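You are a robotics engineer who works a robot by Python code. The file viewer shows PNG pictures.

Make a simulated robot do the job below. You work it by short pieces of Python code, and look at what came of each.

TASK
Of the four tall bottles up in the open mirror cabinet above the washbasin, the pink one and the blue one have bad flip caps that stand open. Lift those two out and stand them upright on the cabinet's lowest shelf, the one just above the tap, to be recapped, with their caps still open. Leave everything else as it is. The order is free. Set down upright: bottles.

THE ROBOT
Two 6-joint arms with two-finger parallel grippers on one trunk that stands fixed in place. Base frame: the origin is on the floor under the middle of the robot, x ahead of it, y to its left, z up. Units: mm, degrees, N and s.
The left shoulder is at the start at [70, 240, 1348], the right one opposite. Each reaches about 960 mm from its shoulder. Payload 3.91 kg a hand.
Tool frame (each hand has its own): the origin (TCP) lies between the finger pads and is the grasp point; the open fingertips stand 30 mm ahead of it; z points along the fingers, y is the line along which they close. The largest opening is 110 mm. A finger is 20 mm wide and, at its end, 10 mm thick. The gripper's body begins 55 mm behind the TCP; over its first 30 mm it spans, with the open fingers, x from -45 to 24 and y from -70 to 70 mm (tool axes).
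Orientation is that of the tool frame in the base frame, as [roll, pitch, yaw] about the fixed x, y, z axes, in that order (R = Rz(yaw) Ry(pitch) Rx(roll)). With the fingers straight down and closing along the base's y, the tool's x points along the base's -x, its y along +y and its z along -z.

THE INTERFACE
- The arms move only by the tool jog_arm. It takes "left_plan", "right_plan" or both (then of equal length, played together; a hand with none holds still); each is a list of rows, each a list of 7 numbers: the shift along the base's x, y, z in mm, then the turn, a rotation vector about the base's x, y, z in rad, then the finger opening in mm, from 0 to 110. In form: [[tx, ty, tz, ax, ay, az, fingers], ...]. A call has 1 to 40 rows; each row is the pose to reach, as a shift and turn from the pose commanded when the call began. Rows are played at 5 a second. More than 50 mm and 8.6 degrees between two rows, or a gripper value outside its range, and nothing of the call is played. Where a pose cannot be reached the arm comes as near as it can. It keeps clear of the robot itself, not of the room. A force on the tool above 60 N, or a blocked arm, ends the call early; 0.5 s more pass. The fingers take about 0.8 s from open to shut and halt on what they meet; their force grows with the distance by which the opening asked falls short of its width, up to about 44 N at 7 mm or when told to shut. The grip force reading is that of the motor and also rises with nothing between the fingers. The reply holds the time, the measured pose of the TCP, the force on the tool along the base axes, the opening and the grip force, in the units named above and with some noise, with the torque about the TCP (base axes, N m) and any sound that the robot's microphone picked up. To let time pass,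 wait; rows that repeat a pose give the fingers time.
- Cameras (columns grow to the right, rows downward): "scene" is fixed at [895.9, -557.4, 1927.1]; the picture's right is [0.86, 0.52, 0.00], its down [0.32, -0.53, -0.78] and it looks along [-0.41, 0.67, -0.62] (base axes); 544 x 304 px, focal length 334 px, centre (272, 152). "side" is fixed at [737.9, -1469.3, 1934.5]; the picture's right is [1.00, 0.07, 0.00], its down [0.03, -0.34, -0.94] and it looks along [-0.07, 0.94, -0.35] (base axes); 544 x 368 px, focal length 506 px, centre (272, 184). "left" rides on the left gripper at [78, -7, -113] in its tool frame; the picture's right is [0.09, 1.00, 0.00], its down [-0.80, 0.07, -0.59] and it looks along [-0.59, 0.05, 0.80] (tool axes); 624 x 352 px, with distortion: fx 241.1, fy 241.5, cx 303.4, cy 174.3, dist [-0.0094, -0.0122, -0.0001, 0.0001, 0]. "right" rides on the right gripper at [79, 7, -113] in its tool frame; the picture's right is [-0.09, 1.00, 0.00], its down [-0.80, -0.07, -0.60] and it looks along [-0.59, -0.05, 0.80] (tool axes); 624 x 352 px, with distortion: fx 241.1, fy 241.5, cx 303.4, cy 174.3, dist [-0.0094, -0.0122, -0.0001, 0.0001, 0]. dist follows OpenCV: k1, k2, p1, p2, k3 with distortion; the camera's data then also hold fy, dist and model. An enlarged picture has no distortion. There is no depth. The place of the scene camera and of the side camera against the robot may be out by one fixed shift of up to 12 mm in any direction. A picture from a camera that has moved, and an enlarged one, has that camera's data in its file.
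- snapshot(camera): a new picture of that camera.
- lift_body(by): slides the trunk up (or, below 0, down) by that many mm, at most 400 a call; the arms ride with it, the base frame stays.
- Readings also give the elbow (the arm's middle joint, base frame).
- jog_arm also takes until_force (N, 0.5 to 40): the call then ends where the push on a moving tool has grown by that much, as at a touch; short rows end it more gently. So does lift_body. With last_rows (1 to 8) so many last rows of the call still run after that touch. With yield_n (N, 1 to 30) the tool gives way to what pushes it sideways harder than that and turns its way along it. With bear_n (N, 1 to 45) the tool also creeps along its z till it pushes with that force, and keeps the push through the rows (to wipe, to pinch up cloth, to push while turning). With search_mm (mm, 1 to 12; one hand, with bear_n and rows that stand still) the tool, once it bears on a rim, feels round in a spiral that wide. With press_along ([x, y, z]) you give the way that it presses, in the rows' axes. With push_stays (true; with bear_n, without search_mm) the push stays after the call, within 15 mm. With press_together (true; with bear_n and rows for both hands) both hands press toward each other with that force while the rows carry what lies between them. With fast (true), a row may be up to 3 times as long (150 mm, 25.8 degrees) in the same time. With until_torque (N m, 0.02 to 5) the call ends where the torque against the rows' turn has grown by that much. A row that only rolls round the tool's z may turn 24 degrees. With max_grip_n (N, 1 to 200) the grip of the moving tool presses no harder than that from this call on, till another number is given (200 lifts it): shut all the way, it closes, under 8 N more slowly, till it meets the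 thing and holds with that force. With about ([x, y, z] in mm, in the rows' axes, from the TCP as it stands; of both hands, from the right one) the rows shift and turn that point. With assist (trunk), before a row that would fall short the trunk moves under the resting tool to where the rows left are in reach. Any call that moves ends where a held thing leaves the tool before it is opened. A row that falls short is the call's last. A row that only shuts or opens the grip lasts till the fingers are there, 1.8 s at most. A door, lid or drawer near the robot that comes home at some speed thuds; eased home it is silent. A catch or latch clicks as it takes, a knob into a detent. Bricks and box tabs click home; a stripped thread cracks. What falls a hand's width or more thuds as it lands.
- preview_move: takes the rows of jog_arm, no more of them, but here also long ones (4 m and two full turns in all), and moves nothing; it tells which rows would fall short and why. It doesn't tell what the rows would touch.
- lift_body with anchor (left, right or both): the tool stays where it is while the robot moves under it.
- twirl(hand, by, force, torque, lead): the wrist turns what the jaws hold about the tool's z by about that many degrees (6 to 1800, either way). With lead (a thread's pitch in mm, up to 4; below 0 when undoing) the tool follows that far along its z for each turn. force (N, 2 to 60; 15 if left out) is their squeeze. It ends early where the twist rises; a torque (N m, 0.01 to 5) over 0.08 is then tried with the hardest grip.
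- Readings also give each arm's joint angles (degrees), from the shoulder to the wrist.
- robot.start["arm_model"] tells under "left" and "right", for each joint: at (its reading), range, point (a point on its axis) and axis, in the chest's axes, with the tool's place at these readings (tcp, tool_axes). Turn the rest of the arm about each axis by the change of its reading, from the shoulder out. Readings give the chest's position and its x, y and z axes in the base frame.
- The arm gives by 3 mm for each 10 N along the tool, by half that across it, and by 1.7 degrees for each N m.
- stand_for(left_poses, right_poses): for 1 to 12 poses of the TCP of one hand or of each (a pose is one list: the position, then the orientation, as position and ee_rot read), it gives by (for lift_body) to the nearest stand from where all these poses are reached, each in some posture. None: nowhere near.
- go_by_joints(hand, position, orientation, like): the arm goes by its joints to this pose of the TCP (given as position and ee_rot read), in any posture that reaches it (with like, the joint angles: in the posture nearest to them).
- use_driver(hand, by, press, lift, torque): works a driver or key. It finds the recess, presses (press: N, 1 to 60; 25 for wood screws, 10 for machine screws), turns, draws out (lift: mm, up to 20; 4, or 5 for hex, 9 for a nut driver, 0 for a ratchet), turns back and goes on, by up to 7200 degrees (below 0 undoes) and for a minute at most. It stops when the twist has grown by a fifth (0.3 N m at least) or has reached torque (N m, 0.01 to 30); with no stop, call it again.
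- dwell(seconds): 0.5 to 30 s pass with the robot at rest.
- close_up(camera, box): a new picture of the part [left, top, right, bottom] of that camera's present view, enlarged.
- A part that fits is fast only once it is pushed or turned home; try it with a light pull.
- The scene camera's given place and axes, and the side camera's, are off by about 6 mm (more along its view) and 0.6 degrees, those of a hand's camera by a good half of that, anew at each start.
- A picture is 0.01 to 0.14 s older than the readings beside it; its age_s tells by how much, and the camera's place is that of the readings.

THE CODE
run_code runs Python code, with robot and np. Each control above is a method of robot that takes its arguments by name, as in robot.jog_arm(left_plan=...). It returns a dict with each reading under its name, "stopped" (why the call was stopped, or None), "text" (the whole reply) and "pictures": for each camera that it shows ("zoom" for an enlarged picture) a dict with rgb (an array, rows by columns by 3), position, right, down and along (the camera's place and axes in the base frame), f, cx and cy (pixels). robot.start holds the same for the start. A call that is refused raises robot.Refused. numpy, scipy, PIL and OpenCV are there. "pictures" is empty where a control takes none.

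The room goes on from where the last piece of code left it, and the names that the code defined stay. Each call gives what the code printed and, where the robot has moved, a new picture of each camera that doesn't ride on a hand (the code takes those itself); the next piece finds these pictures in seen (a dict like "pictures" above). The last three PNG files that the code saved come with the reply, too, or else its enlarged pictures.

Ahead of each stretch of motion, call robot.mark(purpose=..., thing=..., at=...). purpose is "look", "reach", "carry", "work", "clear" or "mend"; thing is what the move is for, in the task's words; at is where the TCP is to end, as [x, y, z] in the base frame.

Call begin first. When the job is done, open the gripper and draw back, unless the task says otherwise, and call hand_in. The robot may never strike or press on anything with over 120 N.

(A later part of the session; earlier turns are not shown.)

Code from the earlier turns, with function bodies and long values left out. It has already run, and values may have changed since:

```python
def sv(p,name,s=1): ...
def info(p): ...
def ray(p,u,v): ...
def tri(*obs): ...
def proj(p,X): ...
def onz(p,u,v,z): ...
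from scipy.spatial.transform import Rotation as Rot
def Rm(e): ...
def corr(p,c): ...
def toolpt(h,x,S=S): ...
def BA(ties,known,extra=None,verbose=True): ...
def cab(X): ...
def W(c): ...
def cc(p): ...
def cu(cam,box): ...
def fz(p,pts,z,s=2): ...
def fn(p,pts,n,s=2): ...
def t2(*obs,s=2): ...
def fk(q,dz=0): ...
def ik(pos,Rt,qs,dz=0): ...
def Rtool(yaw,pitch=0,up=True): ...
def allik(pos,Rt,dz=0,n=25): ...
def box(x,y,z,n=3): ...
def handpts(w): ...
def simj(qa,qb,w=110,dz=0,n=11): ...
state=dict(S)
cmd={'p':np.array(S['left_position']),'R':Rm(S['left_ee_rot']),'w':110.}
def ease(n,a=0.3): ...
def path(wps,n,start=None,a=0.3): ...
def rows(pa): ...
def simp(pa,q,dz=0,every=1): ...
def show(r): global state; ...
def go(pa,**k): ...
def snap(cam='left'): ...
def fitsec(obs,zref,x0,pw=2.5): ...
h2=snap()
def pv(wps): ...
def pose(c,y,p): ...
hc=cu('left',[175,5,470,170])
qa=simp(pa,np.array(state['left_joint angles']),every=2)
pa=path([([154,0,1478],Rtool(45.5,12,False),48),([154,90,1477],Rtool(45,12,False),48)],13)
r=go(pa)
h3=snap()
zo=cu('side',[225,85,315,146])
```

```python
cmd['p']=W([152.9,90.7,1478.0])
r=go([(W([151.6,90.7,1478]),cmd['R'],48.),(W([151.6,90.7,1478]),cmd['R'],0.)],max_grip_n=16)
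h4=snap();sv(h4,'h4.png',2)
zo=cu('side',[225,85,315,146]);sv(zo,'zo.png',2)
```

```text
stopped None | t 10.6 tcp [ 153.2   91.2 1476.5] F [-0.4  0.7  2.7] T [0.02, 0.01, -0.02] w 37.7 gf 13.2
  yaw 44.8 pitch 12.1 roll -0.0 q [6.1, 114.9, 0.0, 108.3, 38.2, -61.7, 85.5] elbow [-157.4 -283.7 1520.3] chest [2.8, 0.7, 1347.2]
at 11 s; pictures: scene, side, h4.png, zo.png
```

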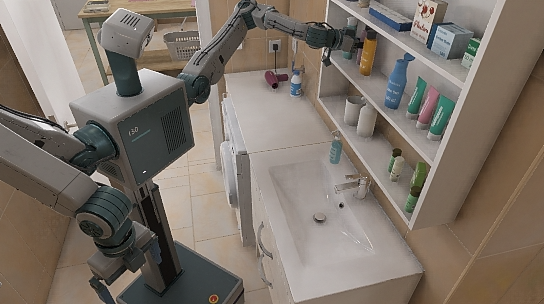

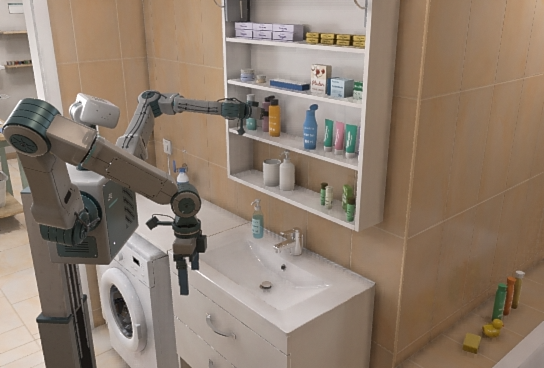

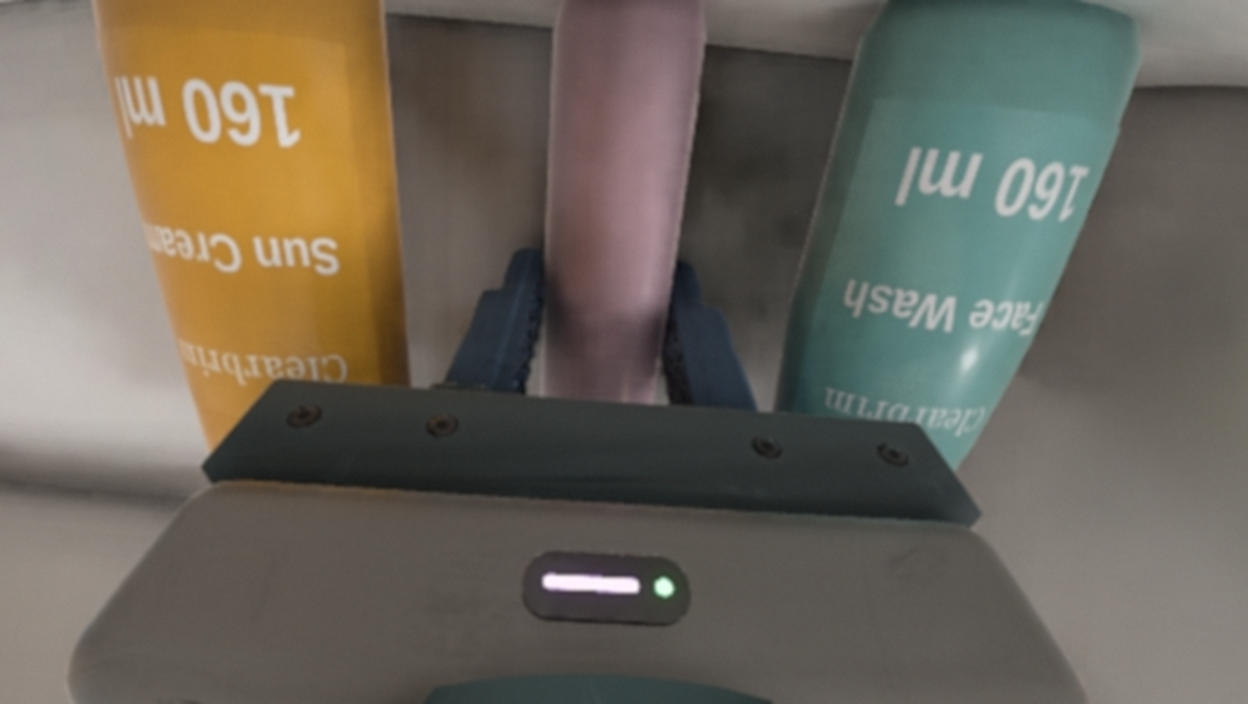

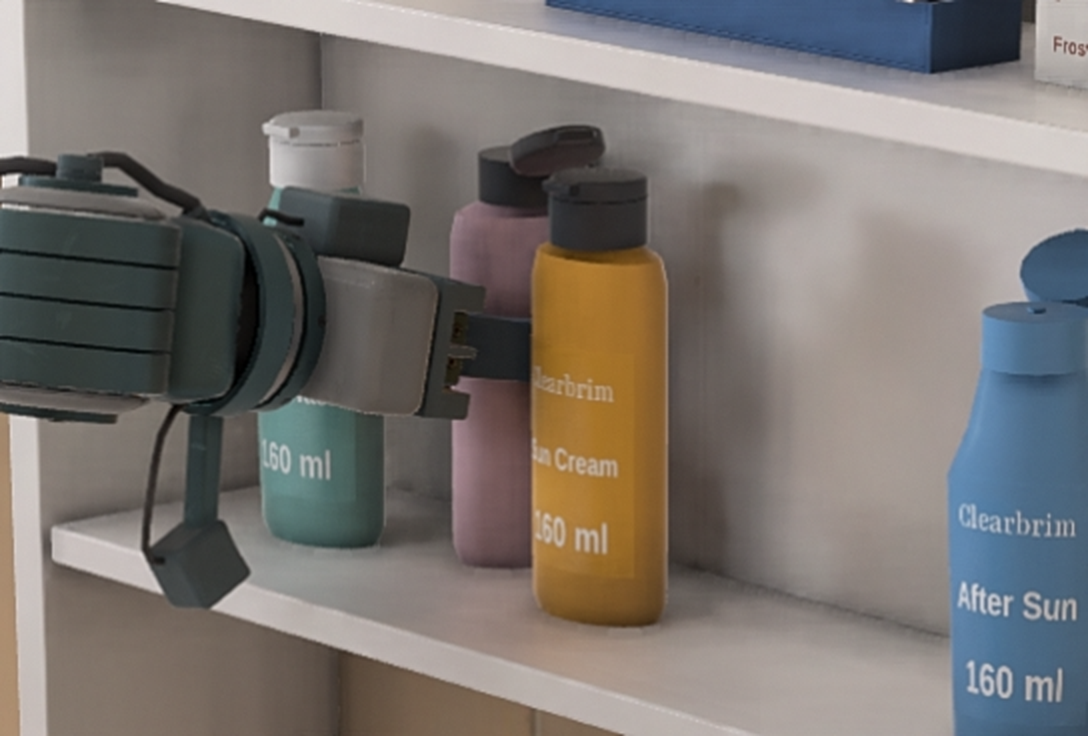

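```python
pa=path([([151.6,88,1490],Rtool(45,12,False),0),([151,20,1492],Rtool(45.5,12,False),0),([137,-60,1492],Rtool(55,12,False),0)],15)
simp(pa,np.array(state['left_joint angles']),every=2)
t=robot.preview_move(left_plan=rows(pa))['text'];print(t)
if t.startswith('every'):
    robot.mark(purpose='carry',thing='pink bottle',at=W([118,55,1261]).round(1).tolist())
    r=go(pa)
    h5=snap();sv(h5,'h5.png',2)
    zo=cu('side',[200,80,310,155]);sv(zo,'zo.png',2)
    zp=cu('scene',[270,10,390,90]);sv(zp,'zp.png',2)
```

```text
0 tcp [ 151.6   90.5 1480. ] [  6. 115.   0. 108.  38. -61.  86.] e0.0 {'fing': 122, 'body': 42, 'cam': -27, 'wrist': 0} elb [-156. -285. 1525.]
2 tcp [ 151.6   86.8 1490.2] [  6. 117.   0. 108.  40. -61.  86.] e0.0 {'fing': 118, 'body': 38, 'cam': -31, 'wrist': -3} elb [-155. -289. 1533.]
4 tcp [ 151.5   64.4 1491.5] [ 10. 115.   0. 112.  40. -65.  84.] e0.0 {'fing': 96, 'body': 16, 'cam': -53, 'wrist': -26} elb [-166. -292. 1520.]
6 tcp [ 151.1   27.7 1492. ] [ 15. 111.   0. 118.  40. -72.  82.] e0.0 {'fing': 59, 'body': -21, 'cam': -90, 'wrist': -63} elb [-181. -293. 1496.]
8 tcp [ 149.2   -3.3 1492. ] [ 17. 113.   0. 122.  41. -79.  85.] e0.0 {'fing': 29, 'body': -48, 'cam': -120, 'wrist': -92} elb [-183. -300. 1505.]
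10 tcp [ 143.7  -33.2 1492. ] [ 18. 115.   0. 127.  43. -85.  89.] e0.0 {'fing': -1, 'body': -74, 'cam': -147, 'wrist': -119} elb [-183. -310. 1519.]
12 tcp [ 138.8  -53.3 1492. ] [ 19. 117.   0. 129.  44. -88.  91.] e0.0 {'fing': -21, 'body': -91, 'cam': -166, 'wrist': -137} elb [-184. -318. 1530.]
14 tcp [ 137.  -60. 1492.] [ 19. 118.   0. 130.  45. -89.  92.] e0.0 {'fing': -27, 'body': -96, 'cam': -172, 'wrist': -143} elb [-184. -322. 1534.]
every row is in reach
stopped None | t 14.1 tcp [ 139.4  -62.2 1489.7] F [-0.2 -0.2 -2.7] T [-0.04, 0.0, 0.0] w 37.4 gf 13.2
  yaw 55.0 pitch 12.0 roll -0.1 q [18.8, 118.3, 0.0, 130.8, 45.3, -89.6, 93.0] elbow [-184.  -323.7 1539.8] chest [3.0, 0.6, 1347.1]
at 14 s; pictures: scene, side, h5.png, zo.png, zp.png
```

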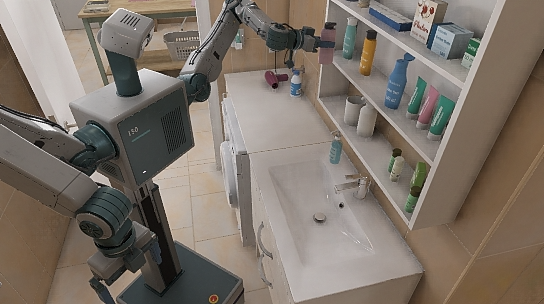

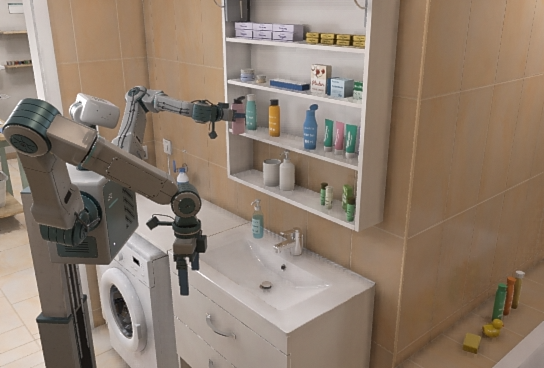

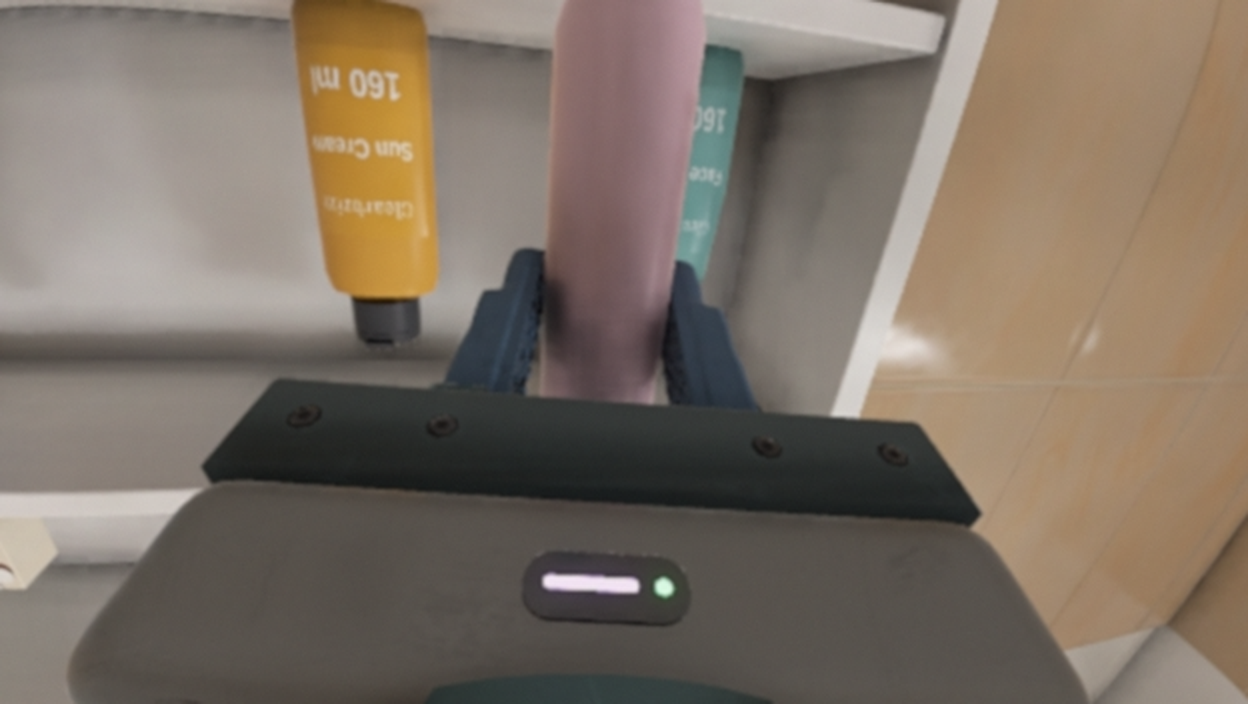

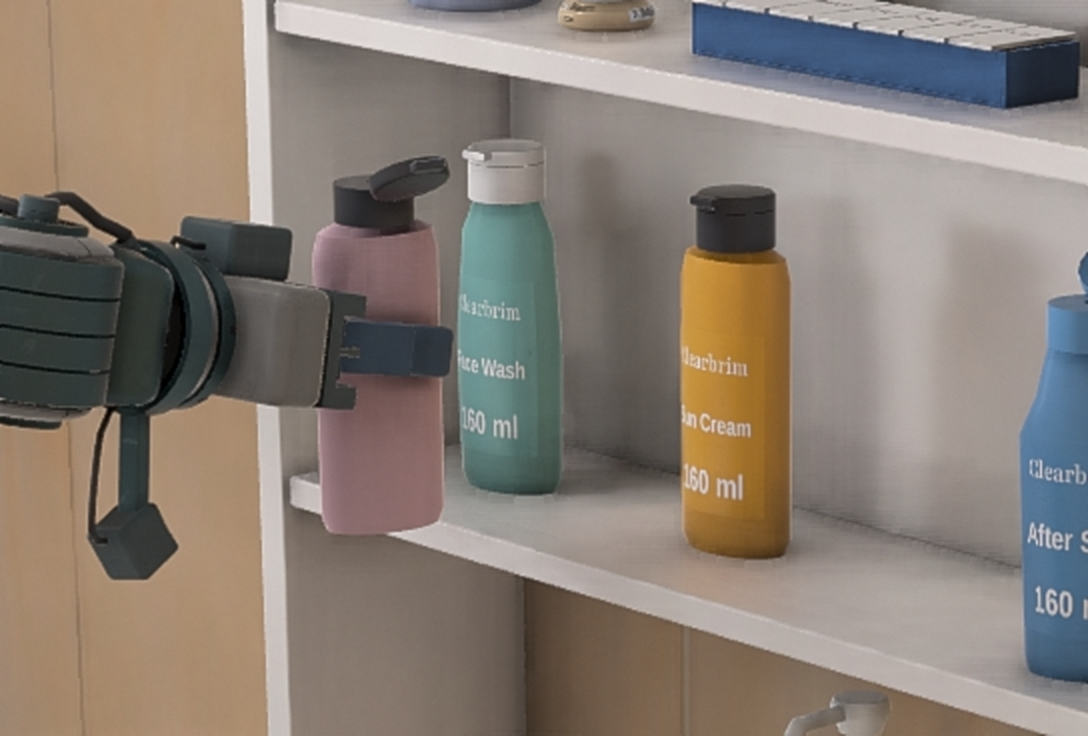

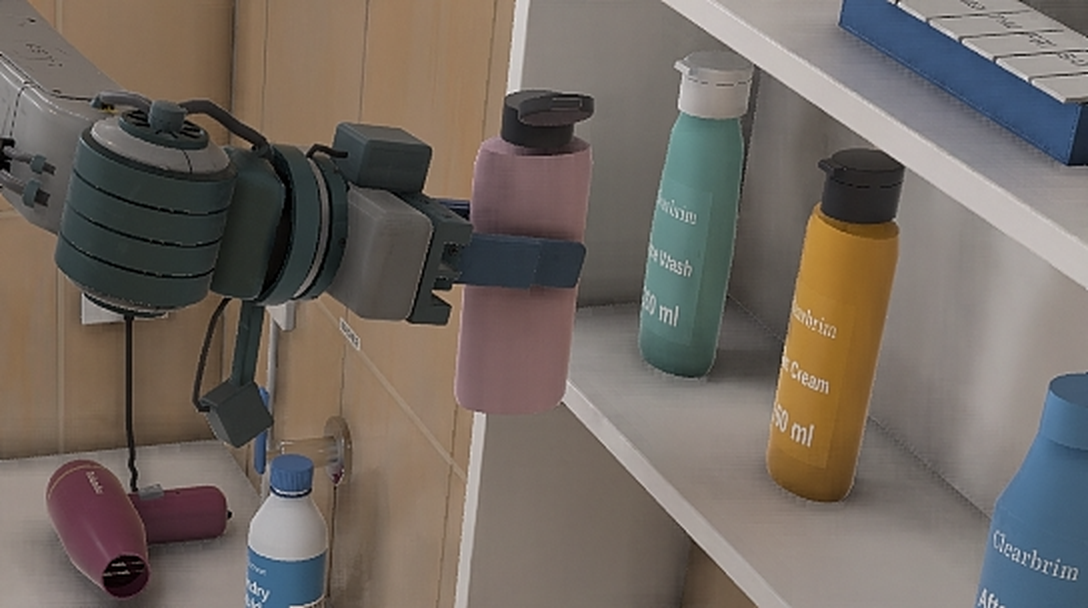

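```python
cmd['p']=W([138.1,-60.7,1491])
print('pink cap top',t2((zo,374,185),(zp,540,102)))
r=robot.lift_body(by=-217);show(r)
cmd['p']=cmd['p']+[0,0,-217]
h6=snap();sv(h6,'h6.png',2)
zo=cu('side',[200,130,310,205]);sv(zo,'zo.png',2)
pa=path([([118,52,1273],Rtool(55,12,False),0),([118,55,1265],Rtool(55,12,False),0)],11)
simp(pa,np.array(state['left_joint angles']),dz=-217,every=2)
print(robot.preview_move(left_plan=rows(pa+[(W([118,55,1255]),Rtool(55,12,False),0.)]))['text'])
```

```text
pink cap top (array([ 137.7,  -48.8, 1555. ]), [0.2, 0.2])
stopped None | t 17.4 tcp [ 137.2  -60.6 1273.9] F [-0.3 -0.3 -1.1] T [-0.01, 0.02, -0.03] w 37.4 gf 12.8
  yaw 54.9 pitch 12.1 roll -0.2 q [18.9, 118.1, 0.0, 130.7, 45.3, -89.6, 92.8] elbow [-179.7 -323.  1320.8] chest [2.2, 1.6, 1130.7]
0 tcp [ 137.3  -56.9 1274. ] [ 18. 117.   0. 130.  45. -89.  92.] e0.0 {'fing': -24, 'body': -93, 'cam': -169, 'wrist': -140} elb [-183. -320. 1316.]
2 tcp [ 131.4  -29.1 1274. ] [ 18. 114.   0. 126.  42. -88.  88.] e0.0 {'fing': 4, 'body': -65, 'cam': -141, 'wrist': -112} elb [-185. -306. 1294.]
4 tcp [ 123.9    8.  1273.9] [ 17. 111.   0. 120.  39. -84.  85.] e0.0 {'fing': 41, 'body': -28, 'cam': -104, 'wrist': -75} elb [-183. -295. 1280.]
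6 tcp [ 119.4   35.2 1273.5] [ 14. 112.   0. 116.  38. -80.  84.] e0.0 {'fing': 68, 'body': -1, 'cam': -77, 'wrist': -48} elb [-179. -291. 1281.]
8 tcp [ 118.    51.5 1273. ] [ 12. 113.   0. 113.  38. -77.  85.] e0.0 {'fing': 84, 'body': 15, 'cam': -60, 'wrist': -31} elb [-174. -290. 1289.]
10 tcp [ 118.   55. 1265.] [ 12. 111.   0. 113.  37. -78.  85.] e0.0 {'fing': 88, 'body': 19, 'cam': -57, 'wrist': -28} elb [-174. -286. 1280.]
every row is in reach
at 17 s; pictures: scene, side, h6.png, zo.png
```

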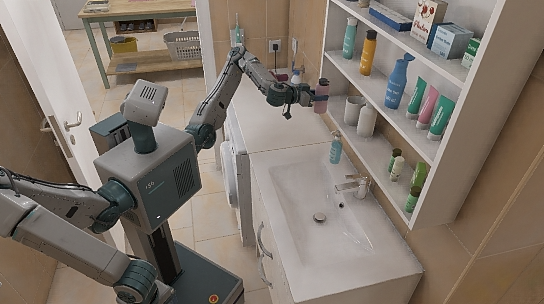

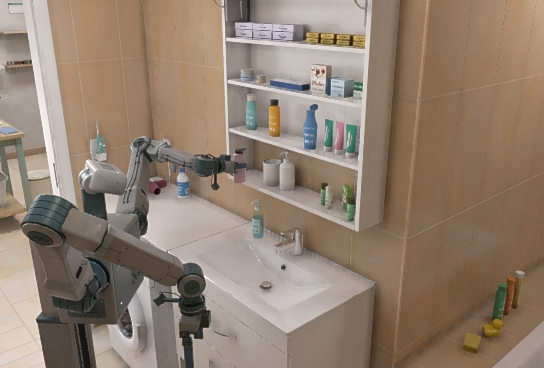

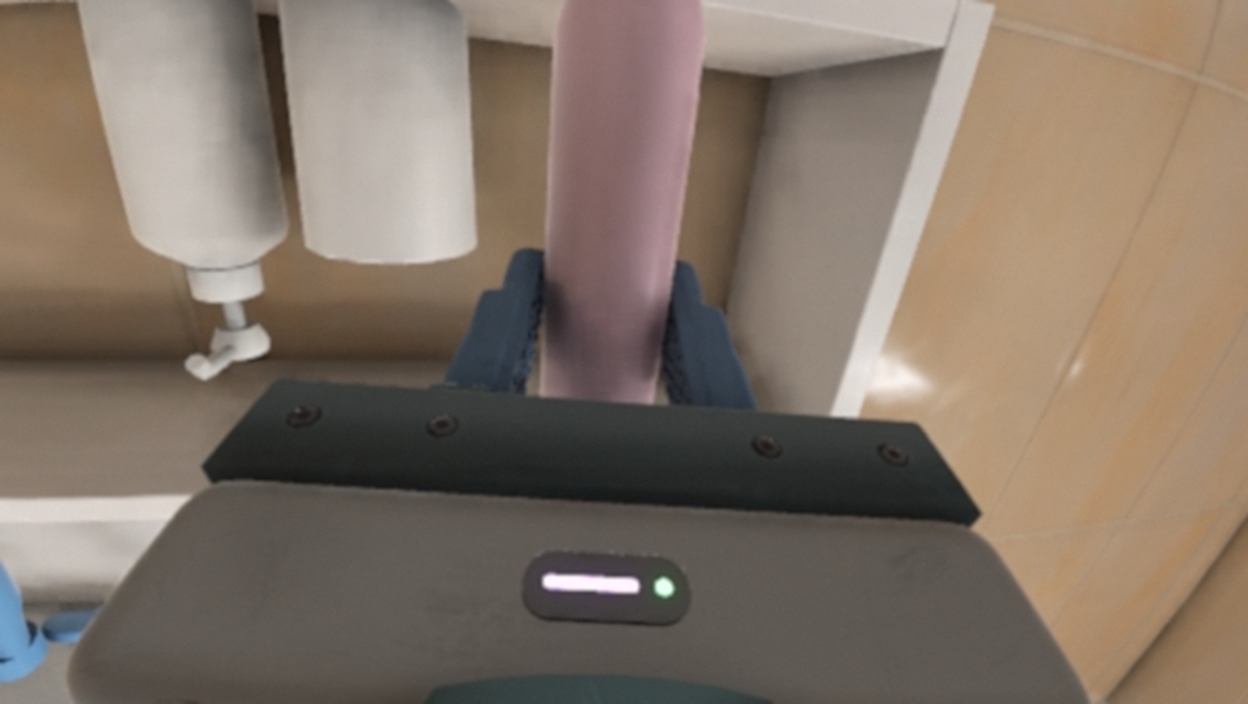

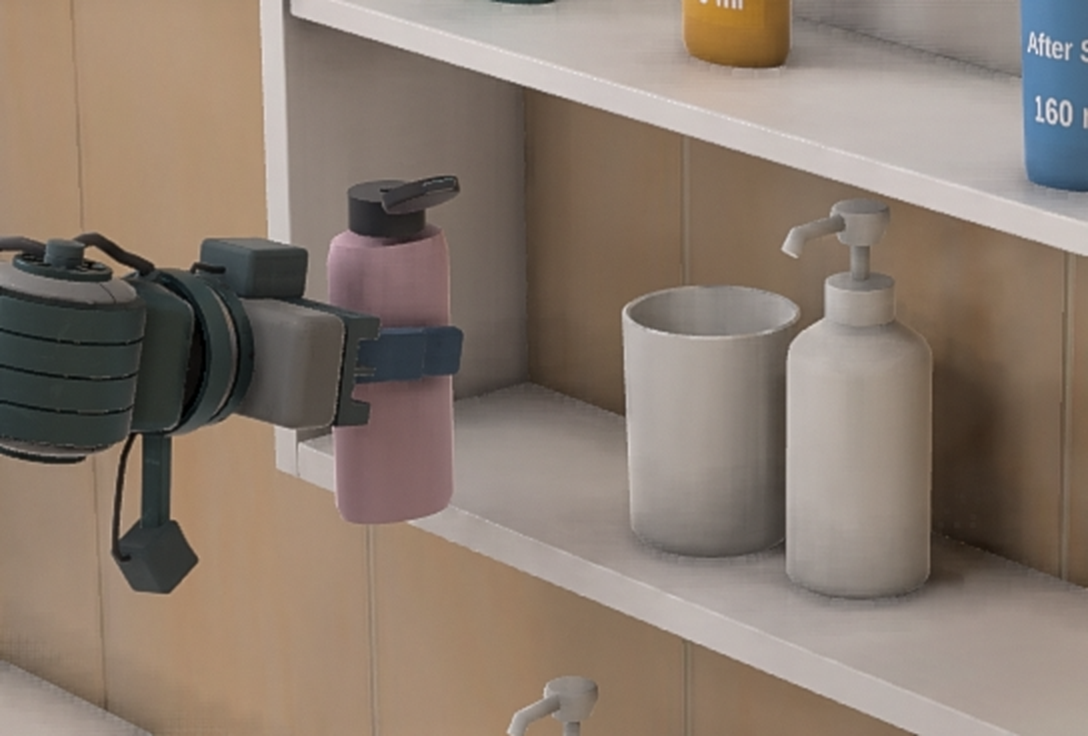

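```python
Rp=Rtool(56,12,False)
pa=path([([114.5,47,1273],Rp,0),([114,50,1266],Rp,0)],10)
dn=[(W([114,50,z]),Rp,0.) for z in np.arange(1264.5,1254,-1.5)]
t=robot.preview_move(left_plan=rows(pa+dn))['text'];print(t)
if t.startswith('every'):
    robot.mark(purpose='carry',thing='pink bottle',at=W([114,50,1260]).round(1).tolist())
    r=go(pa)
    if not r['stopped']: r=go(dn,until_force=3)
    h7=snap();sv(h7,'h7.png',2)
    zo=cu('side',[215,135,305,196]);sv(zo,'zo.png',2)
    zp=cu('scene',[295,68,385,128]);sv(zp,'zp.png',2)
```

```text
every row is in reach
stopped None | t 19.9 tcp [ 114.1   49.9 1264.9] F [ 0.4 -0.1 -2.3] T [-0.02, 0.01, 0.0] w 37.4 gf 12.9
  yaw 55.9 pitch 11.8 roll 0.1 q [13.2, 110.3, 0.0, 114.8, 36.3, -80.2, 84.0] elbow [-180.1 -284.9 1276. ] chest [2.4, 1.6, 1130.7]
stopped stopped in row 7 (left hand): the force on the tool changed by as much as was asked; the commanded pose now lies on the row's line, as far along as the tool got | t 21.7 tcp [ 112.8   50.8 1259.4] F [ 0.7  0.4 -1.6] T [-0.02, 0.04, -0.03] w 37.4 gf 13.4
  yaw 56.0 pitch 11.9 roll 0.2 q [13.3, 109.0, 0.0, 115.0, 35.5, -80.8, 83.5] elbow [-179.9 -282.3 1267. ] chest [2.2, 1.5, 1130.6]
at 22 s; pictures: scene, side, h7.png, zo.png, zp.png
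```

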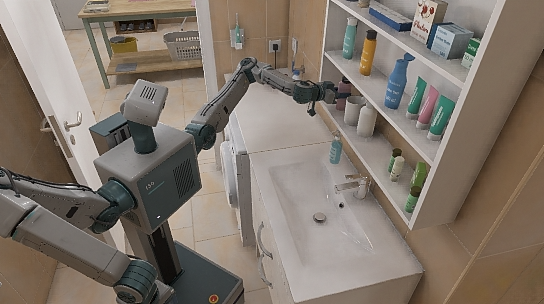

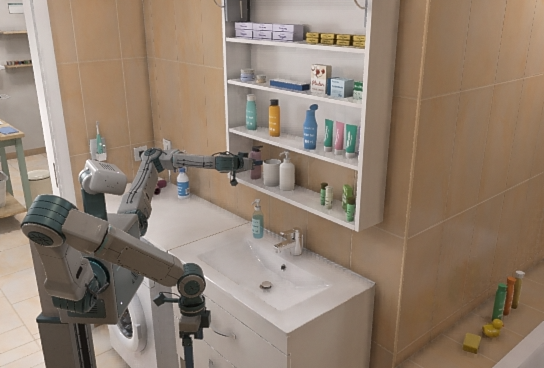

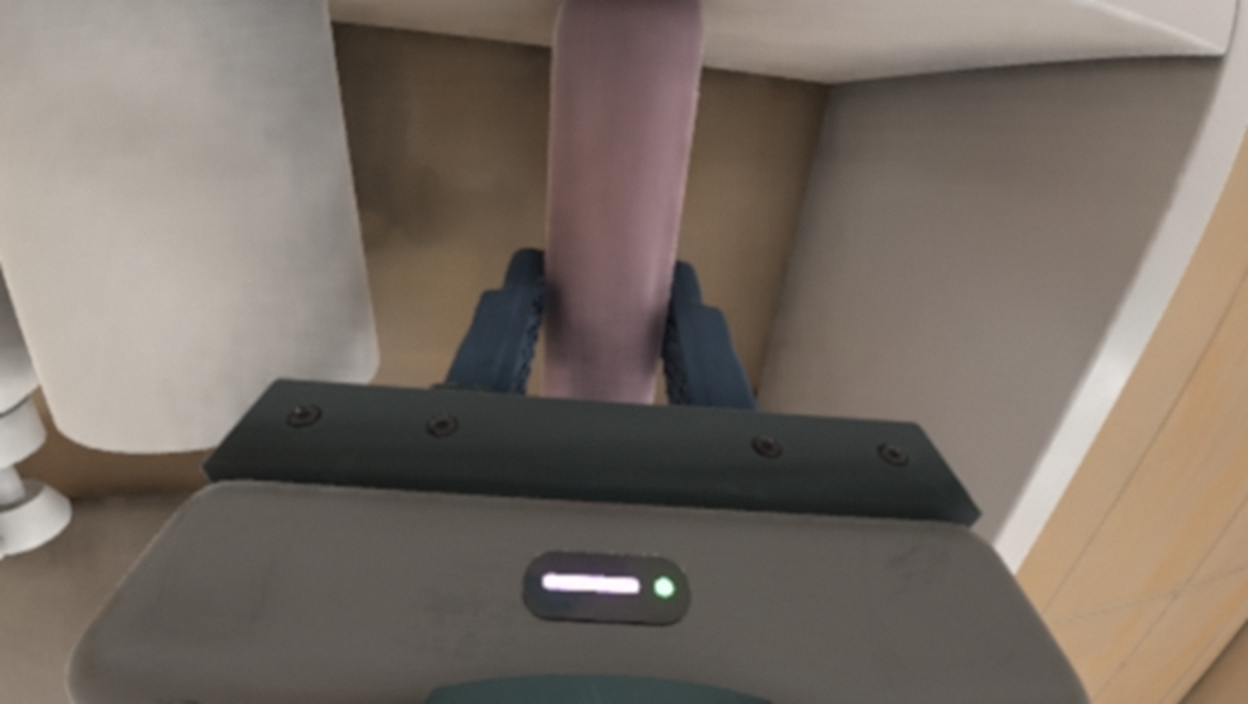

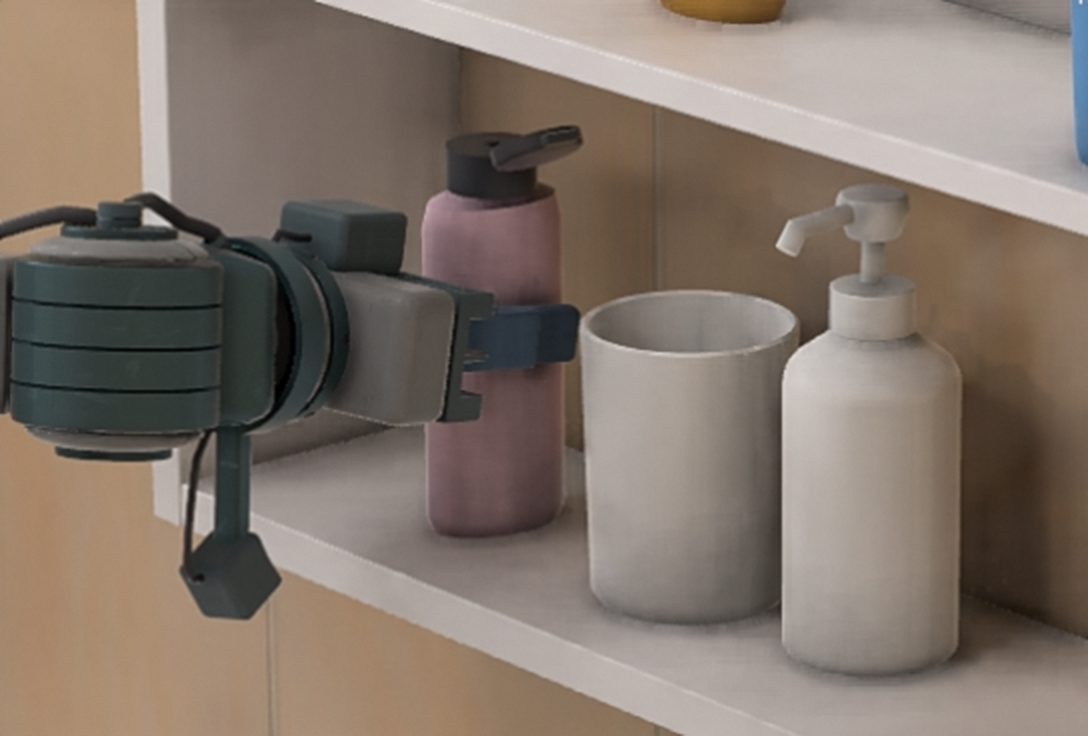

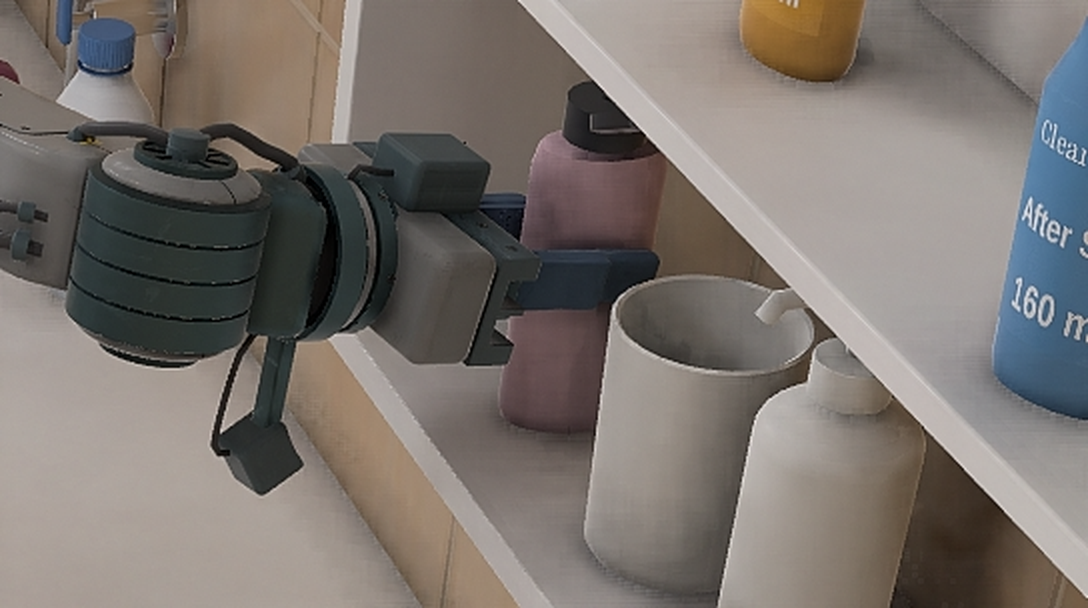

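```python
qn=np.array(state['left_joint angles'])
for ca,ya in (([143,-100,1482],56),([160,-125,1482],50),([185,-125,1482],40)):
    qa,ea=ik(W(ca),Rtool(ya,12,False),qn);print('FROM',ca,qa.round(0),round(ea,1))
    for cb,yb,pb in (([370,-70,1482],0,10),([380,-75,1480],5,8)):
        qb,eb=ik(W(cb),Rtool(yb,pb,False),[50,40,0,115,30,-80,20]);qh,eh=ik(W(cb),Rtool(yb,pb,False),[0,135,0,120,0,-40,140])
        print(' to',cb,qb.round(0),round(eb,1),'high:',qh.round(0),round(eh,1));simj(qa,qb,60,n=7)
```

```text
FROM [143, -100, 1482] [ 18. 124.   0. 136.  49. -92. 100.] 0.0
 to [370, -70, 1482] [ 54.  40.   0. 122.  36. -90.  20.] 0.0 high: [ -2. 140.   0. 122.  12. -27. 129.] 0.0
0.0 tcp [ 143. -100. 1482.] dir [-0.18  0.96 -0.21] {'fing': -62, 'body': -135, 'cam': -211, 'wrist': -182} elb [-174.7 -343.1 1569. ]
0.2 tcp [ 147.6  -79.3 1467.3] dir [-0.06  0.96 -0.28] {'fing': -45, 'body': -120, 'cam': -198, 'wrist': -162} elb [-196.5 -302.4 1481.7]
0.3 tcp [ 166.4  -61.6 1454. ] dir [ 0.08  0.94 -0.32] {'fing': -27, 'body': -101, 'cam': -183, 'wrist': -142} elb [-187.4 -262.5 1393.5]
0.5 tcp [ 199.8  -48.8 1445.5] dir [ 0.24  0.91 -0.33] {'fing': -9, 'body': -75, 'cam': -166, 'wrist': -120} elb [-148.1 -226.1 1313.1]
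0.7 tcp [ 246.8  -43.8 1445.6] dir [ 0.4   0.86 -0.31] {'fing': 1, 'body': -56, 'cam': -152, 'wrist': -105} elb [ -82.2 -196.7 1247.7]
0.8 tcp [ 304.9  -49.6 1457.2] dir [ 0.56  0.79 -0.25] {'fing': -1, 'body': -48, 'cam': -143, 'wrist': -100} elb [   4.2 -178.1 1202.8]
1.0 tcp [ 370.  -70. 1482.] dir [ 0.7   0.69 -0.17] {'fing': -20, 'body': -56, 'cam': -143, 'wrist': -109} elb [ 103.4 -174.1 1181.3]
 to [380, -75, 1480] [ 54.  34.   0. 124.  25. -93.  19.] 0.0 high: [ -5. 146.   0. 124.  11. -35. 138.] 0.0
0.0 tcp [ 143. -100. 1482.] dir [-0.18  0.96 -0.21] {'fing': -62, 'body': -135, 'cam': -211, 'wrist': -182} elb [-174.7 -343.1 1569. ]
0.2 tcp [ 148.3  -78.3 1467. ] dir [-0.06  0.96 -0.26] {'fing': -44, 'body': -120, 'cam': -196, 'wrist': -163} elb [-196.2 -298.4 1474.9]
0.3 tcp [ 168.2  -59.9 1453. ] dir [ 0.08  0.95 -0.29] {'fing': -26, 'body': -101, 'cam': -180, 'wrist': -142} elb [-182.7 -256.  1379.9]
0.5 tcp [ 203.2  -47.2 1443.9] dir [ 0.22  0.93 -0.29] {'fing': -8, 'body': -77, 'cam': -164, 'wrist': -122} elb [-135.4 -219.2 1294.2]
0.7 tcp [ 252.2  -43.1 1443.5] dir [ 0.37  0.89 -0.26] {'fing': 1, 'body': -61, 'cam': -152, 'wrist': -110} elb [ -59.1 -192.  1226.5]
0.8 tcp [ 312.7  -51.1 1454.9] dir [ 0.51  0.84 -0.21] {'fing': -4, 'body': -57, 'cam': -148, 'wrist': -109} elb [  38.3 -179.  1182.6]
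1.0 tcp [ 380.  -75. 1480.] dir [ 0.64  0.76 -0.14] {'fing': -25, 'body': -69, 'cam': -155, 'wrist': -124} elb [ 147.  -184.3 1165.3]
FROM [160, -125, 1482] [ 20. 126.   0. 140.  51. -87. 101.] 0.0
 to [370, -70, 1482] [ 54.  40.   0. 122.  36. -90.  20.] 0.0 high: [ -2. 140.   0. 122.  12. -27. 129.] 0.0
0.0 tcp [ 160. -125. 1482.] dir [-0.08  0.97 -0.21] {'fing': -90, 'body': -168, 'cam': -240, 'wrist': -212} elb [-176.4 -361.  1582.4]
0.2 tcp [ 163.5 -101.6 1474.8] dir [ 0.03  0.97 -0.26] {'fing': -69, 'body': -147, 'cam': -221, 'wrist': -188} elb [-200.1 -314.3 1494.5]
0.3 tcp [ 178.5  -80.4 1466.3] dir [ 0.15  0.95 -0.28] {'fing': -43, 'body': -115, 'cam': -199, 'wrist': -159} elb [-192.1 -269.3 1404.8]
0.5 tcp [ 206.9  -63.5 1459.4] dir [ 0.29  0.91 -0.29] {'fing': -22, 'body': -87, 'cam': -177, 'wrist': -134} elb [-152.8 -229.  1321.9]
0.7 tcp [ 249.3  -53.6 1457.5] dir [ 0.43  0.86 -0.27] {'fing': -8, 'body': -65, 'cam': -159, 'wrist': -115} elb [ -86.  -197.1 1253.7]
0.8 tcp [ 304.7  -54.5 1464.2] dir [ 0.57  0.79 -0.23] {'fing': -6, 'body': -53, 'cam': -146, 'wrist': -105} elb [   2.1 -177.5 1205.8]
1.0 tcp [ 370.  -70. 1482.] dir [ 0.7   0.69 -0.17] {'fing': -20, 'body': -56, 'cam': -143, 'wrist': -109} elb [ 103.4 -174.1 1181.3]
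 to [380, -75, 1480] [ 54.  34.   0. 124.  25. -93.  19.] 0.0 high: [ -5. 146.   0. 124.  11. -35. 138.] 0.0
0.0 tcp [ 160. -125. 1482.] dir [-0.08  0.97 -0.21] {'fing': -90, 'body': -168, 'cam': -240, 'wrist': -212} elb [-176.4 -361.  1582.4]
0.2 tcp [ 164.4 -100.6 1474.9] dir [ 0.03  0.97 -0.24] {'fing': -68, 'body': -146, 'cam': -219, 'wrist': -188} elb [-199.9 -310.  1487.9]
0.3 tcp [ 180.3  -78.8 1466.2] dir [ 0.15  0.96 -0.25] {'fing': -42, 'body': -115, 'cam': -196, 'wrist': -160} elb [-187.5 -262.3 1391.3]
0.5 tcp [ 210.   -61.8 1458.7] dir [ 0.27  0.93 -0.24] {'fing': -21, 'body': -89, 'cam': -174, 'wrist': -137} elb [-140.2 -221.4 1303.3]
0.7 tcp [ 254.4  -52.8 1456.1] dir [ 0.39  0.89 -0.22] {'fing': -8, 'body': -69, 'cam': -158, 'wrist': -120} elb [ -63.  -191.8 1232.6]
0.8 tcp [ 312.2  -55.7 1462.2] dir [ 0.52  0.83 -0.19] {'fing': -8, 'body': -61, 'cam': -150, 'wrist': -114} elb [  36.1 -178.1 1185.6]
1.0 tcp [ 380.  -75. 1480.] dir [ 0.64  0.76 -0.14] {'fing': -25, 'body': -69, 'cam': -155, 'wrist': -124} elb [ 147.  -184.3 1165.3]
FROM [185, -125, 1482] [ 23. 122.   0. 140.  49. -80.  96.] 0.0
 to [370, -70, 1482] [ 54.  40.   0. 122.  36. -90.  20.] 0.0 high: [ -2. 140.   0. 122.  12. -27. 129.] 0.0
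0.0 tcp [ 185. -125. 1482.] dir [ 0.09  0.97 -0.21] {'fing': -90, 'body': -167, 'cam': -241, 'wrist': -212} elb [-188.9 -348.9 1555.7]
0.2 tcp [ 186.7 -103.  1480.3] dir [ 0.17  0.96 -0.22] {'fing': -65, 'body': -139, 'cam': -218, 'wrist': -185} elb [-202.1 -303.7 1471.3]
0.3 tcp [ 198.2  -82.8 1475.3] dir [ 0.26  0.94 -0.23] {'fing': -42, 'body': -111, 'cam': -195, 'wrist': -159} elb [-186.8 -261.  1387.2]
0.5 tcp [ 222.   -66.4 1469.7] dir [ 0.36  0.9  -0.23] {'fing': -23, 'body': -85, 'cam': -174, 'wrist': -135} elb [-144.2 -223.4 1310.9]
0.7 tcp [ 259.2  -56.5 1466.8] dir [ 0.47  0.85 -0.22] {'fing': -10, 'body': -65, 'cam': -157, 'wrist': -117} elb [ -77.7 -194.2 1248.5]
0.8 tcp [ 309.4  -56.5 1469.9] dir [ 0.58  0.78 -0.21] {'fing': -7, 'body': -54, 'cam': -146, 'wrist': -107} elb [   7.1 -176.7 1204.5]
1.0 tcp [ 370.  -70. 1482.] dir [ 0.7   0.69 -0.17] {'fing': -20, 'body': -56, 'cam': -143, 'wrist': -109} elb [ 103.4 -174.1 1181.3]
 to [380, -75, 1480] [ 54.  34.   0. 124.  25. -93.  19.] 0.0 high: [ -5. 146.   0. 124.  11. -35. 138.] 0.0
0.0 tcp [ 185. -125. 1482.] dir [ 0.09  0.97 -0.21] {'fing': -90, 'body': -167, 'cam': -241, 'wrist': -212} elb [-188.9 -348.9 1555.7]
0.2 tcp [ 187.6 -102.2 1480.6] dir [ 0.17  0.96 -0.2 ] {'fing': -64, 'body': -138, 'cam': -216, 'wrist': -185} elb [-201.4 -299.6 1464.6]
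0.3 tcp [ 199.9  -81.5 1475.5] dir [ 0.26  0.95 -0.2 ] {'fing': -41, 'body': -111, 'cam': -193, 'wrist': -160} elb [-181.4 -254.2 1374. ]
0.5 tcp [ 224.9  -65.  1469.3] dir [ 0.34  0.92 -0.19] {'fing': -22, 'body': -87, 'cam': -172, 'wrist': -138} elb [-130.8 -216.1 1292.7]
0.7 tcp [ 264.   -55.9 1465.6] dir [ 0.43  0.88 -0.17] {'fing': -10, 'body': -70, 'cam': -157, 'wrist': -122} elb [ -54.1 -189.3 1227.9]
0.8 tcp [ 316.7  -57.8 1468.1] dir [ 0.53  0.83 -0.16] {'fing': -10, 'body': -62, 'cam': -150, 'wrist': -116} elb [  41.4 -177.6 1184.7]
1.0 tcp [ 380.  -75. 1480.] dir [ 0.64  0.76 -0.14] {'fing': -25, 'body': -69, 'cam': -155, 'wrist': -124} elb [ 147.  -184.3 1165.3]
at 22 s; pictures: none, as the robot has not moved
```

```python
cmd.update(p=W([114,50,1259.4]),R=Rp,w=0.)
op=[(cmd['p'].copy(),Rp,60.)]
pa=path([([127,-18,1266],Rp,60),([170,-125,1268],Rtool(47,10,False),60)],10,start=dict(cmd,w=60.))
t=robot.preview_move(left_plan=rows(op+pa))['text'];print(t)
if t.startswith('every'):
    robot.mark(purpose='clear',thing='pink bottle',at=W([170,-125,1268]).round(1).tolist())
    r=go(op+pa)
    h8=snap();sv(h8,'h8.png',2)
    zo=cu('side',[215,135,305,196]);sv(zo,'zo.png',2)
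qa=np.array(state['left_joint angles'])
for cb,yb,pb in (([365,-75,1482],15,4),([365,-70,1482],12,5),([370,-65,1482],10,5)):
    qb,eb=ik(W(cb),Rtool(yb,pb,False),[50,40,0,115,30,-80,20]);qh,eh=ik(W(cb),Rtool(yb,pb,False),[0,135,0,120,0,-40,140])
    print(' to',cb,qb.round(0),round(eb,1),'high:',qh.round(0),round(eh,1));simj(qa,qb,60,n=7)
```

```text
every row is in reach
stopped None | t 25.0 tcp [ 171.4 -125.9 1269. ] F [ 0.8  0.5 -0.1] T [-0.02, 0.01, -0.01] w 60.3 gf 0.1
  yaw 47.2 pitch 10.0 roll 0.2 q [19.6, 127.9, 0.0, 140.8, 48.9, -84.2, 102.7] elbow [-176.4 -365.1 1375.5] chest [2.0, 0.8, 1131.0]
 to [365, -75, 1482] [ 53.  29.   0. 127.  10. -95.  17.] 0.0 high: [ -5. 147.   0. 127.  14. -47. 137.] 8.4
0.0 tcp [ 170.6 -128.3 1486.1] dir [-0.04  0.98 -0.17] {'fing': -96, 'body': -176, 'cam': -243, 'wrist': -219} elb [-172.  -366.  1591.3]
0.2 tcp [ 173.  -103.6 1483.1] dir [ 0.07  0.98 -0.17] {'fing': -70, 'body': -149, 'cam': -219, 'wrist': -194} elb [-198.9 -310.9 1491.7]
0.3 tcp [ 184.9  -81.6 1477.2] dir [ 0.16  0.98 -0.15] {'fing': -45, 'body': -121, 'cam': -194, 'wrist': -168} elb [-186.2 -260.5 1388.7]
0.5 tcp [ 209.4  -64.2 1470.5] dir [ 0.24  0.96 -0.13] {'fing': -25, 'body': -97, 'cam': -173, 'wrist': -147} elb [-135.1 -218.9 1294.3]
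0.7 tcp [ 248.3  -54.6 1466.4] dir [ 0.32  0.94 -0.1 ] {'fing': -12, 'body': -81, 'cam': -158, 'wrist': -133} elb [ -51.4 -191.2 1219.1]
0.8 tcp [ 301.2  -56.7 1469.1] dir [ 0.41  0.91 -0.09] {'fing': -12, 'body': -76, 'cam': -154, 'wrist': -130} elb [  55.3 -182.3 1170.1]
1.0 tcp [ 365.  -75. 1482.] dir [ 0.5   0.86 -0.07] {'fing': -28, 'body': -86, 'cam': -164, 'wrist': -141} elb [ 172.9 -196.3 1150.5]
 to [365, -70, 1482] [ 53.  33.   0. 126.  16. -94.  19.] 0.0 high: [ -5. 147.   0. 126.  14. -43. 137.] 0.8
0.0 tcp [ 170.6 -128.3 1486.1] dir [-0.04  0.98 -0.17] {'fing': -96, 'body': -176, 'cam': -243, 'wrist': -219} elb [-172.  -366.  1591.3]
0.2 tcp [ 172.4 -103.8 1482.8] dir [ 0.06  0.98 -0.18] {'fing': -70, 'body': -149, 'cam': -219, 'wrist': -193} elb [-198.9 -313.  1494.9]
0.3 tcp [ 184.1  -81.5 1476.6] dir [ 0.16  0.97 -0.17] {'fing': -44, 'body': -120, 'cam': -195, 'wrist': -167} elb [-188.4 -263.8 1395.2]
0.5 tcp [ 208.6  -63.6 1469.7] dir [ 0.25  0.96 -0.15] {'fing': -23, 'body': -95, 'cam': -173, 'wrist': -144} elb [-141.4 -222.2 1303.4]
0.7 tcp [ 247.6  -53.  1465.7] dir [ 0.35  0.93 -0.13] {'fing': -10, 'body': -77, 'cam': -157, 'wrist': -128} elb [ -63.  -192.9 1229.2]
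0.8 tcp [ 300.7  -53.6 1468.7] dir [ 0.44  0.89 -0.11] {'fing': -8, 'body': -69, 'cam': -151, 'wrist': -122} elb [  38.5 -180.5 1179.3]
1.0 tcp [ 365.  -70. 1482.] dir [ 0.55  0.83 -0.09] {'fing': -22, 'body': -76, 'cam': -157, 'wrist': -131} elb [ 152.  -189.1 1157.2]
 to [370, -65, 1482] [ 53.  34.   0. 125.  19. -91.  19.] 0.0 high: [ -6. 146.   0. 125.  12. -41. 138.] 0.0
0.0 tcp [ 170.6 -128.3 1486.1] dir [-0.04  0.98 -0.17] {'fing': -96, 'body': -176, 'cam': -243, 'wrist': -219} elb [-172.  -366.  1591.3]
0.2 tcp [ 172.8 -103.1 1482.6] dir [ 0.07  0.98 -0.18] {'fing': -69, 'body': -148, 'cam': -219, 'wrist': -192} elb [-198.9 -313.5 1495.9]
0.3 tcp [ 185.   -80.1 1476.2] dir [ 0.17  0.97 -0.18] {'fing': -43, 'body': -118, 'cam': -194, 'wrist': -165} elb [-189.  -264.7 1397.1]
0.5 tcp [ 210.2  -61.2 1469.3] dir [ 0.27  0.95 -0.17] {'fing': -21, 'body': -91, 'cam': -171, 'wrist': -141} elb [-143.2 -223.2 1306. ]
0.7 tcp [ 250.   -49.7 1465.3] dir [ 0.37  0.92 -0.14] {'fing': -6, 'body': -71, 'cam': -153, 'wrist': -123} elb [ -66.3 -193.6 1231.8]
0.8 tcp [ 304.2  -49.4 1468.4] dir [ 0.47  0.88 -0.12] {'fing': -3, 'body': -62, 'cam': -145, 'wrist': -116} elb [  33.5 -180.4 1181.5]
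1.0 tcp [ 370.  -65. 1482.] dir [ 0.57  0.81 -0.09] {'fing': -17, 'body': -68, 'cam': -149, 'wrist': -123} elb [ 145.6 -187.7 1158.4]
at 25 s; pictures: scene, side, h8.png, zo.png
```

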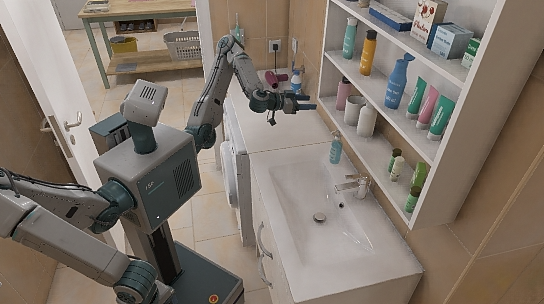

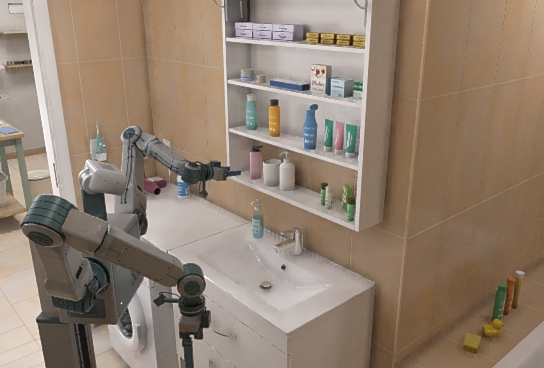

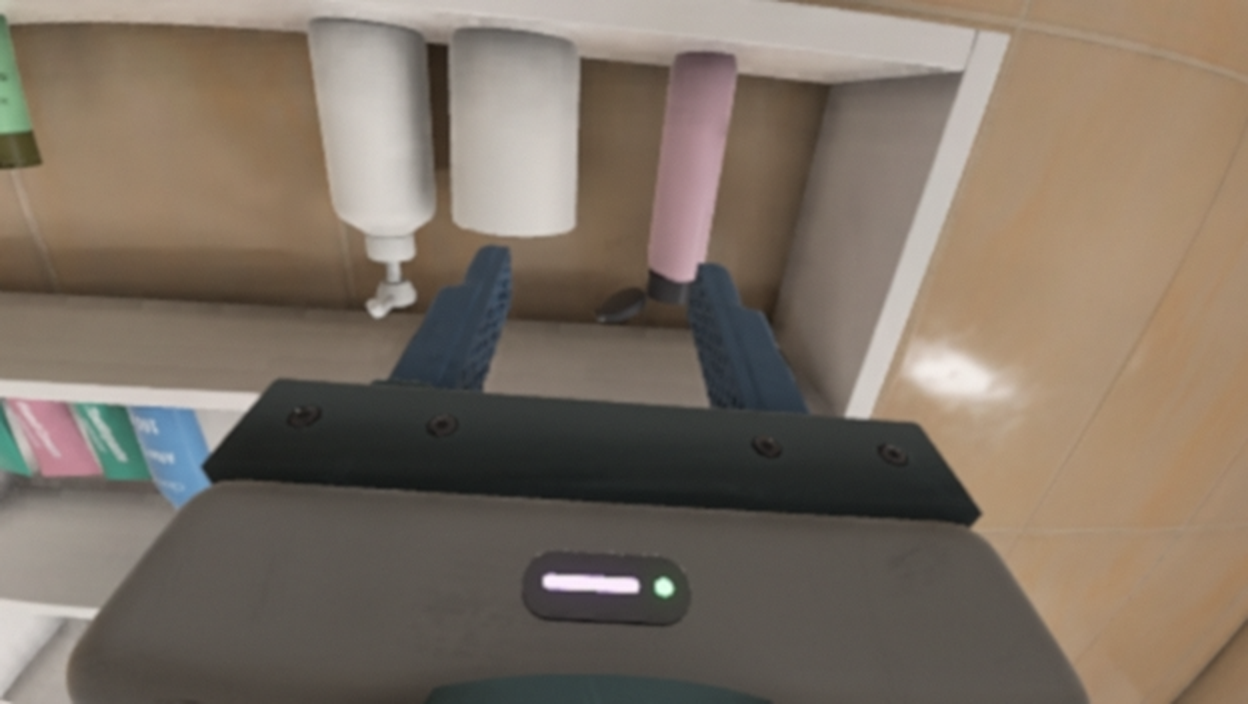

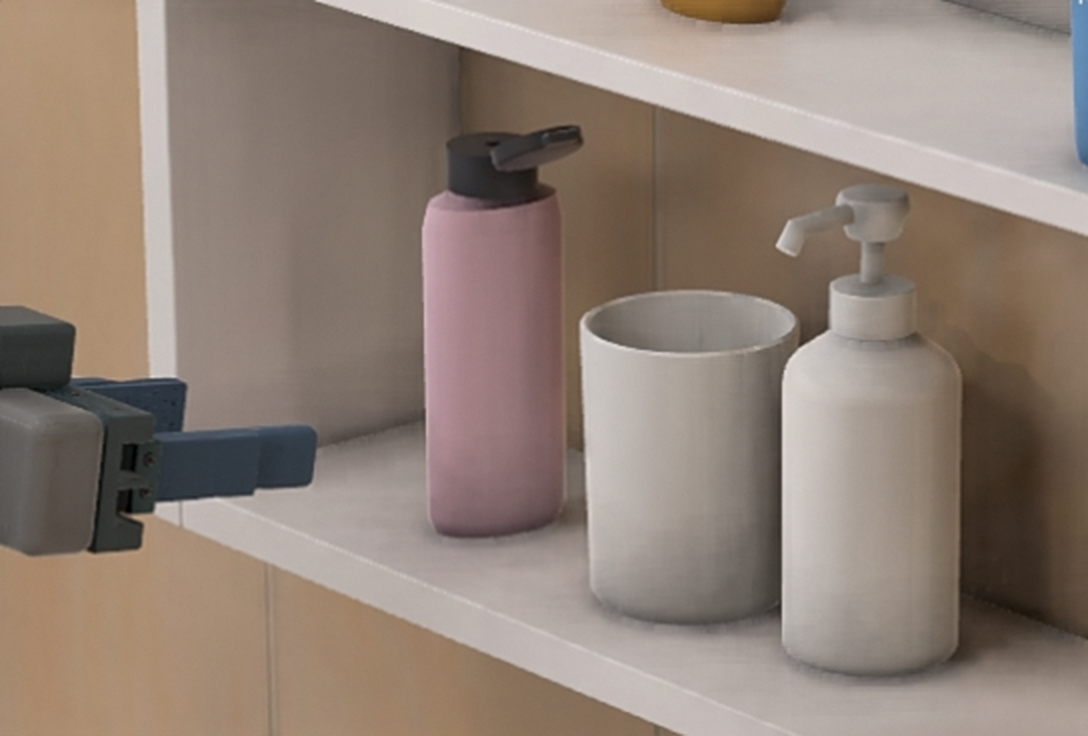

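```python
robot.mark(purpose='reach',thing='blue bottle',at=W([460,37.5,1477]).round(1).tolist())
r=robot.lift_body(by=217);show(r);cmd['p']=cmd['p']+[0,0,217]
tp=W([368,-70,1482]);tR=Rtool(13,3,False)
qb,e=ik(tp,tR,[50,40,0,115,30,-80,20]);print(qb.round(1),e)
try:
    r=robot.go_by_joints(hand='left',position=tp.tolist(),orientation=Rot.from_matrix(tR).as_euler('xyz',degrees=True).tolist(),like=qb.tolist())
    show(r);cmd.update(p=tp,R=tR)
except robot.Refused as ex: print('refused',ex)
h9=snap();sv(h9,'h9.png',2)
```

```text
stopped None | t 28.4 tcp [ 171.4 -123.9 1486.1] F [ 1.2  0.3 -0.3] T [-0.02, 0.01, 0.01] w 60.3 gf 0.1
  yaw 47.0 pitch 10.0 roll 0.2 q [20.0, 127.2, 0.0, 140.8, 48.7, -84.4, 102.1] elbow [-176.5 -363.4 1588.5] chest [3.1, 0.0, 1347.7]
[ 52.5  31.2   0.  126.2  13.  -91.7  18.6] 2.83606635554567e-13
refused it found no way there; nothing moved
at 28 s; pictures: scene, side, h9.png
```

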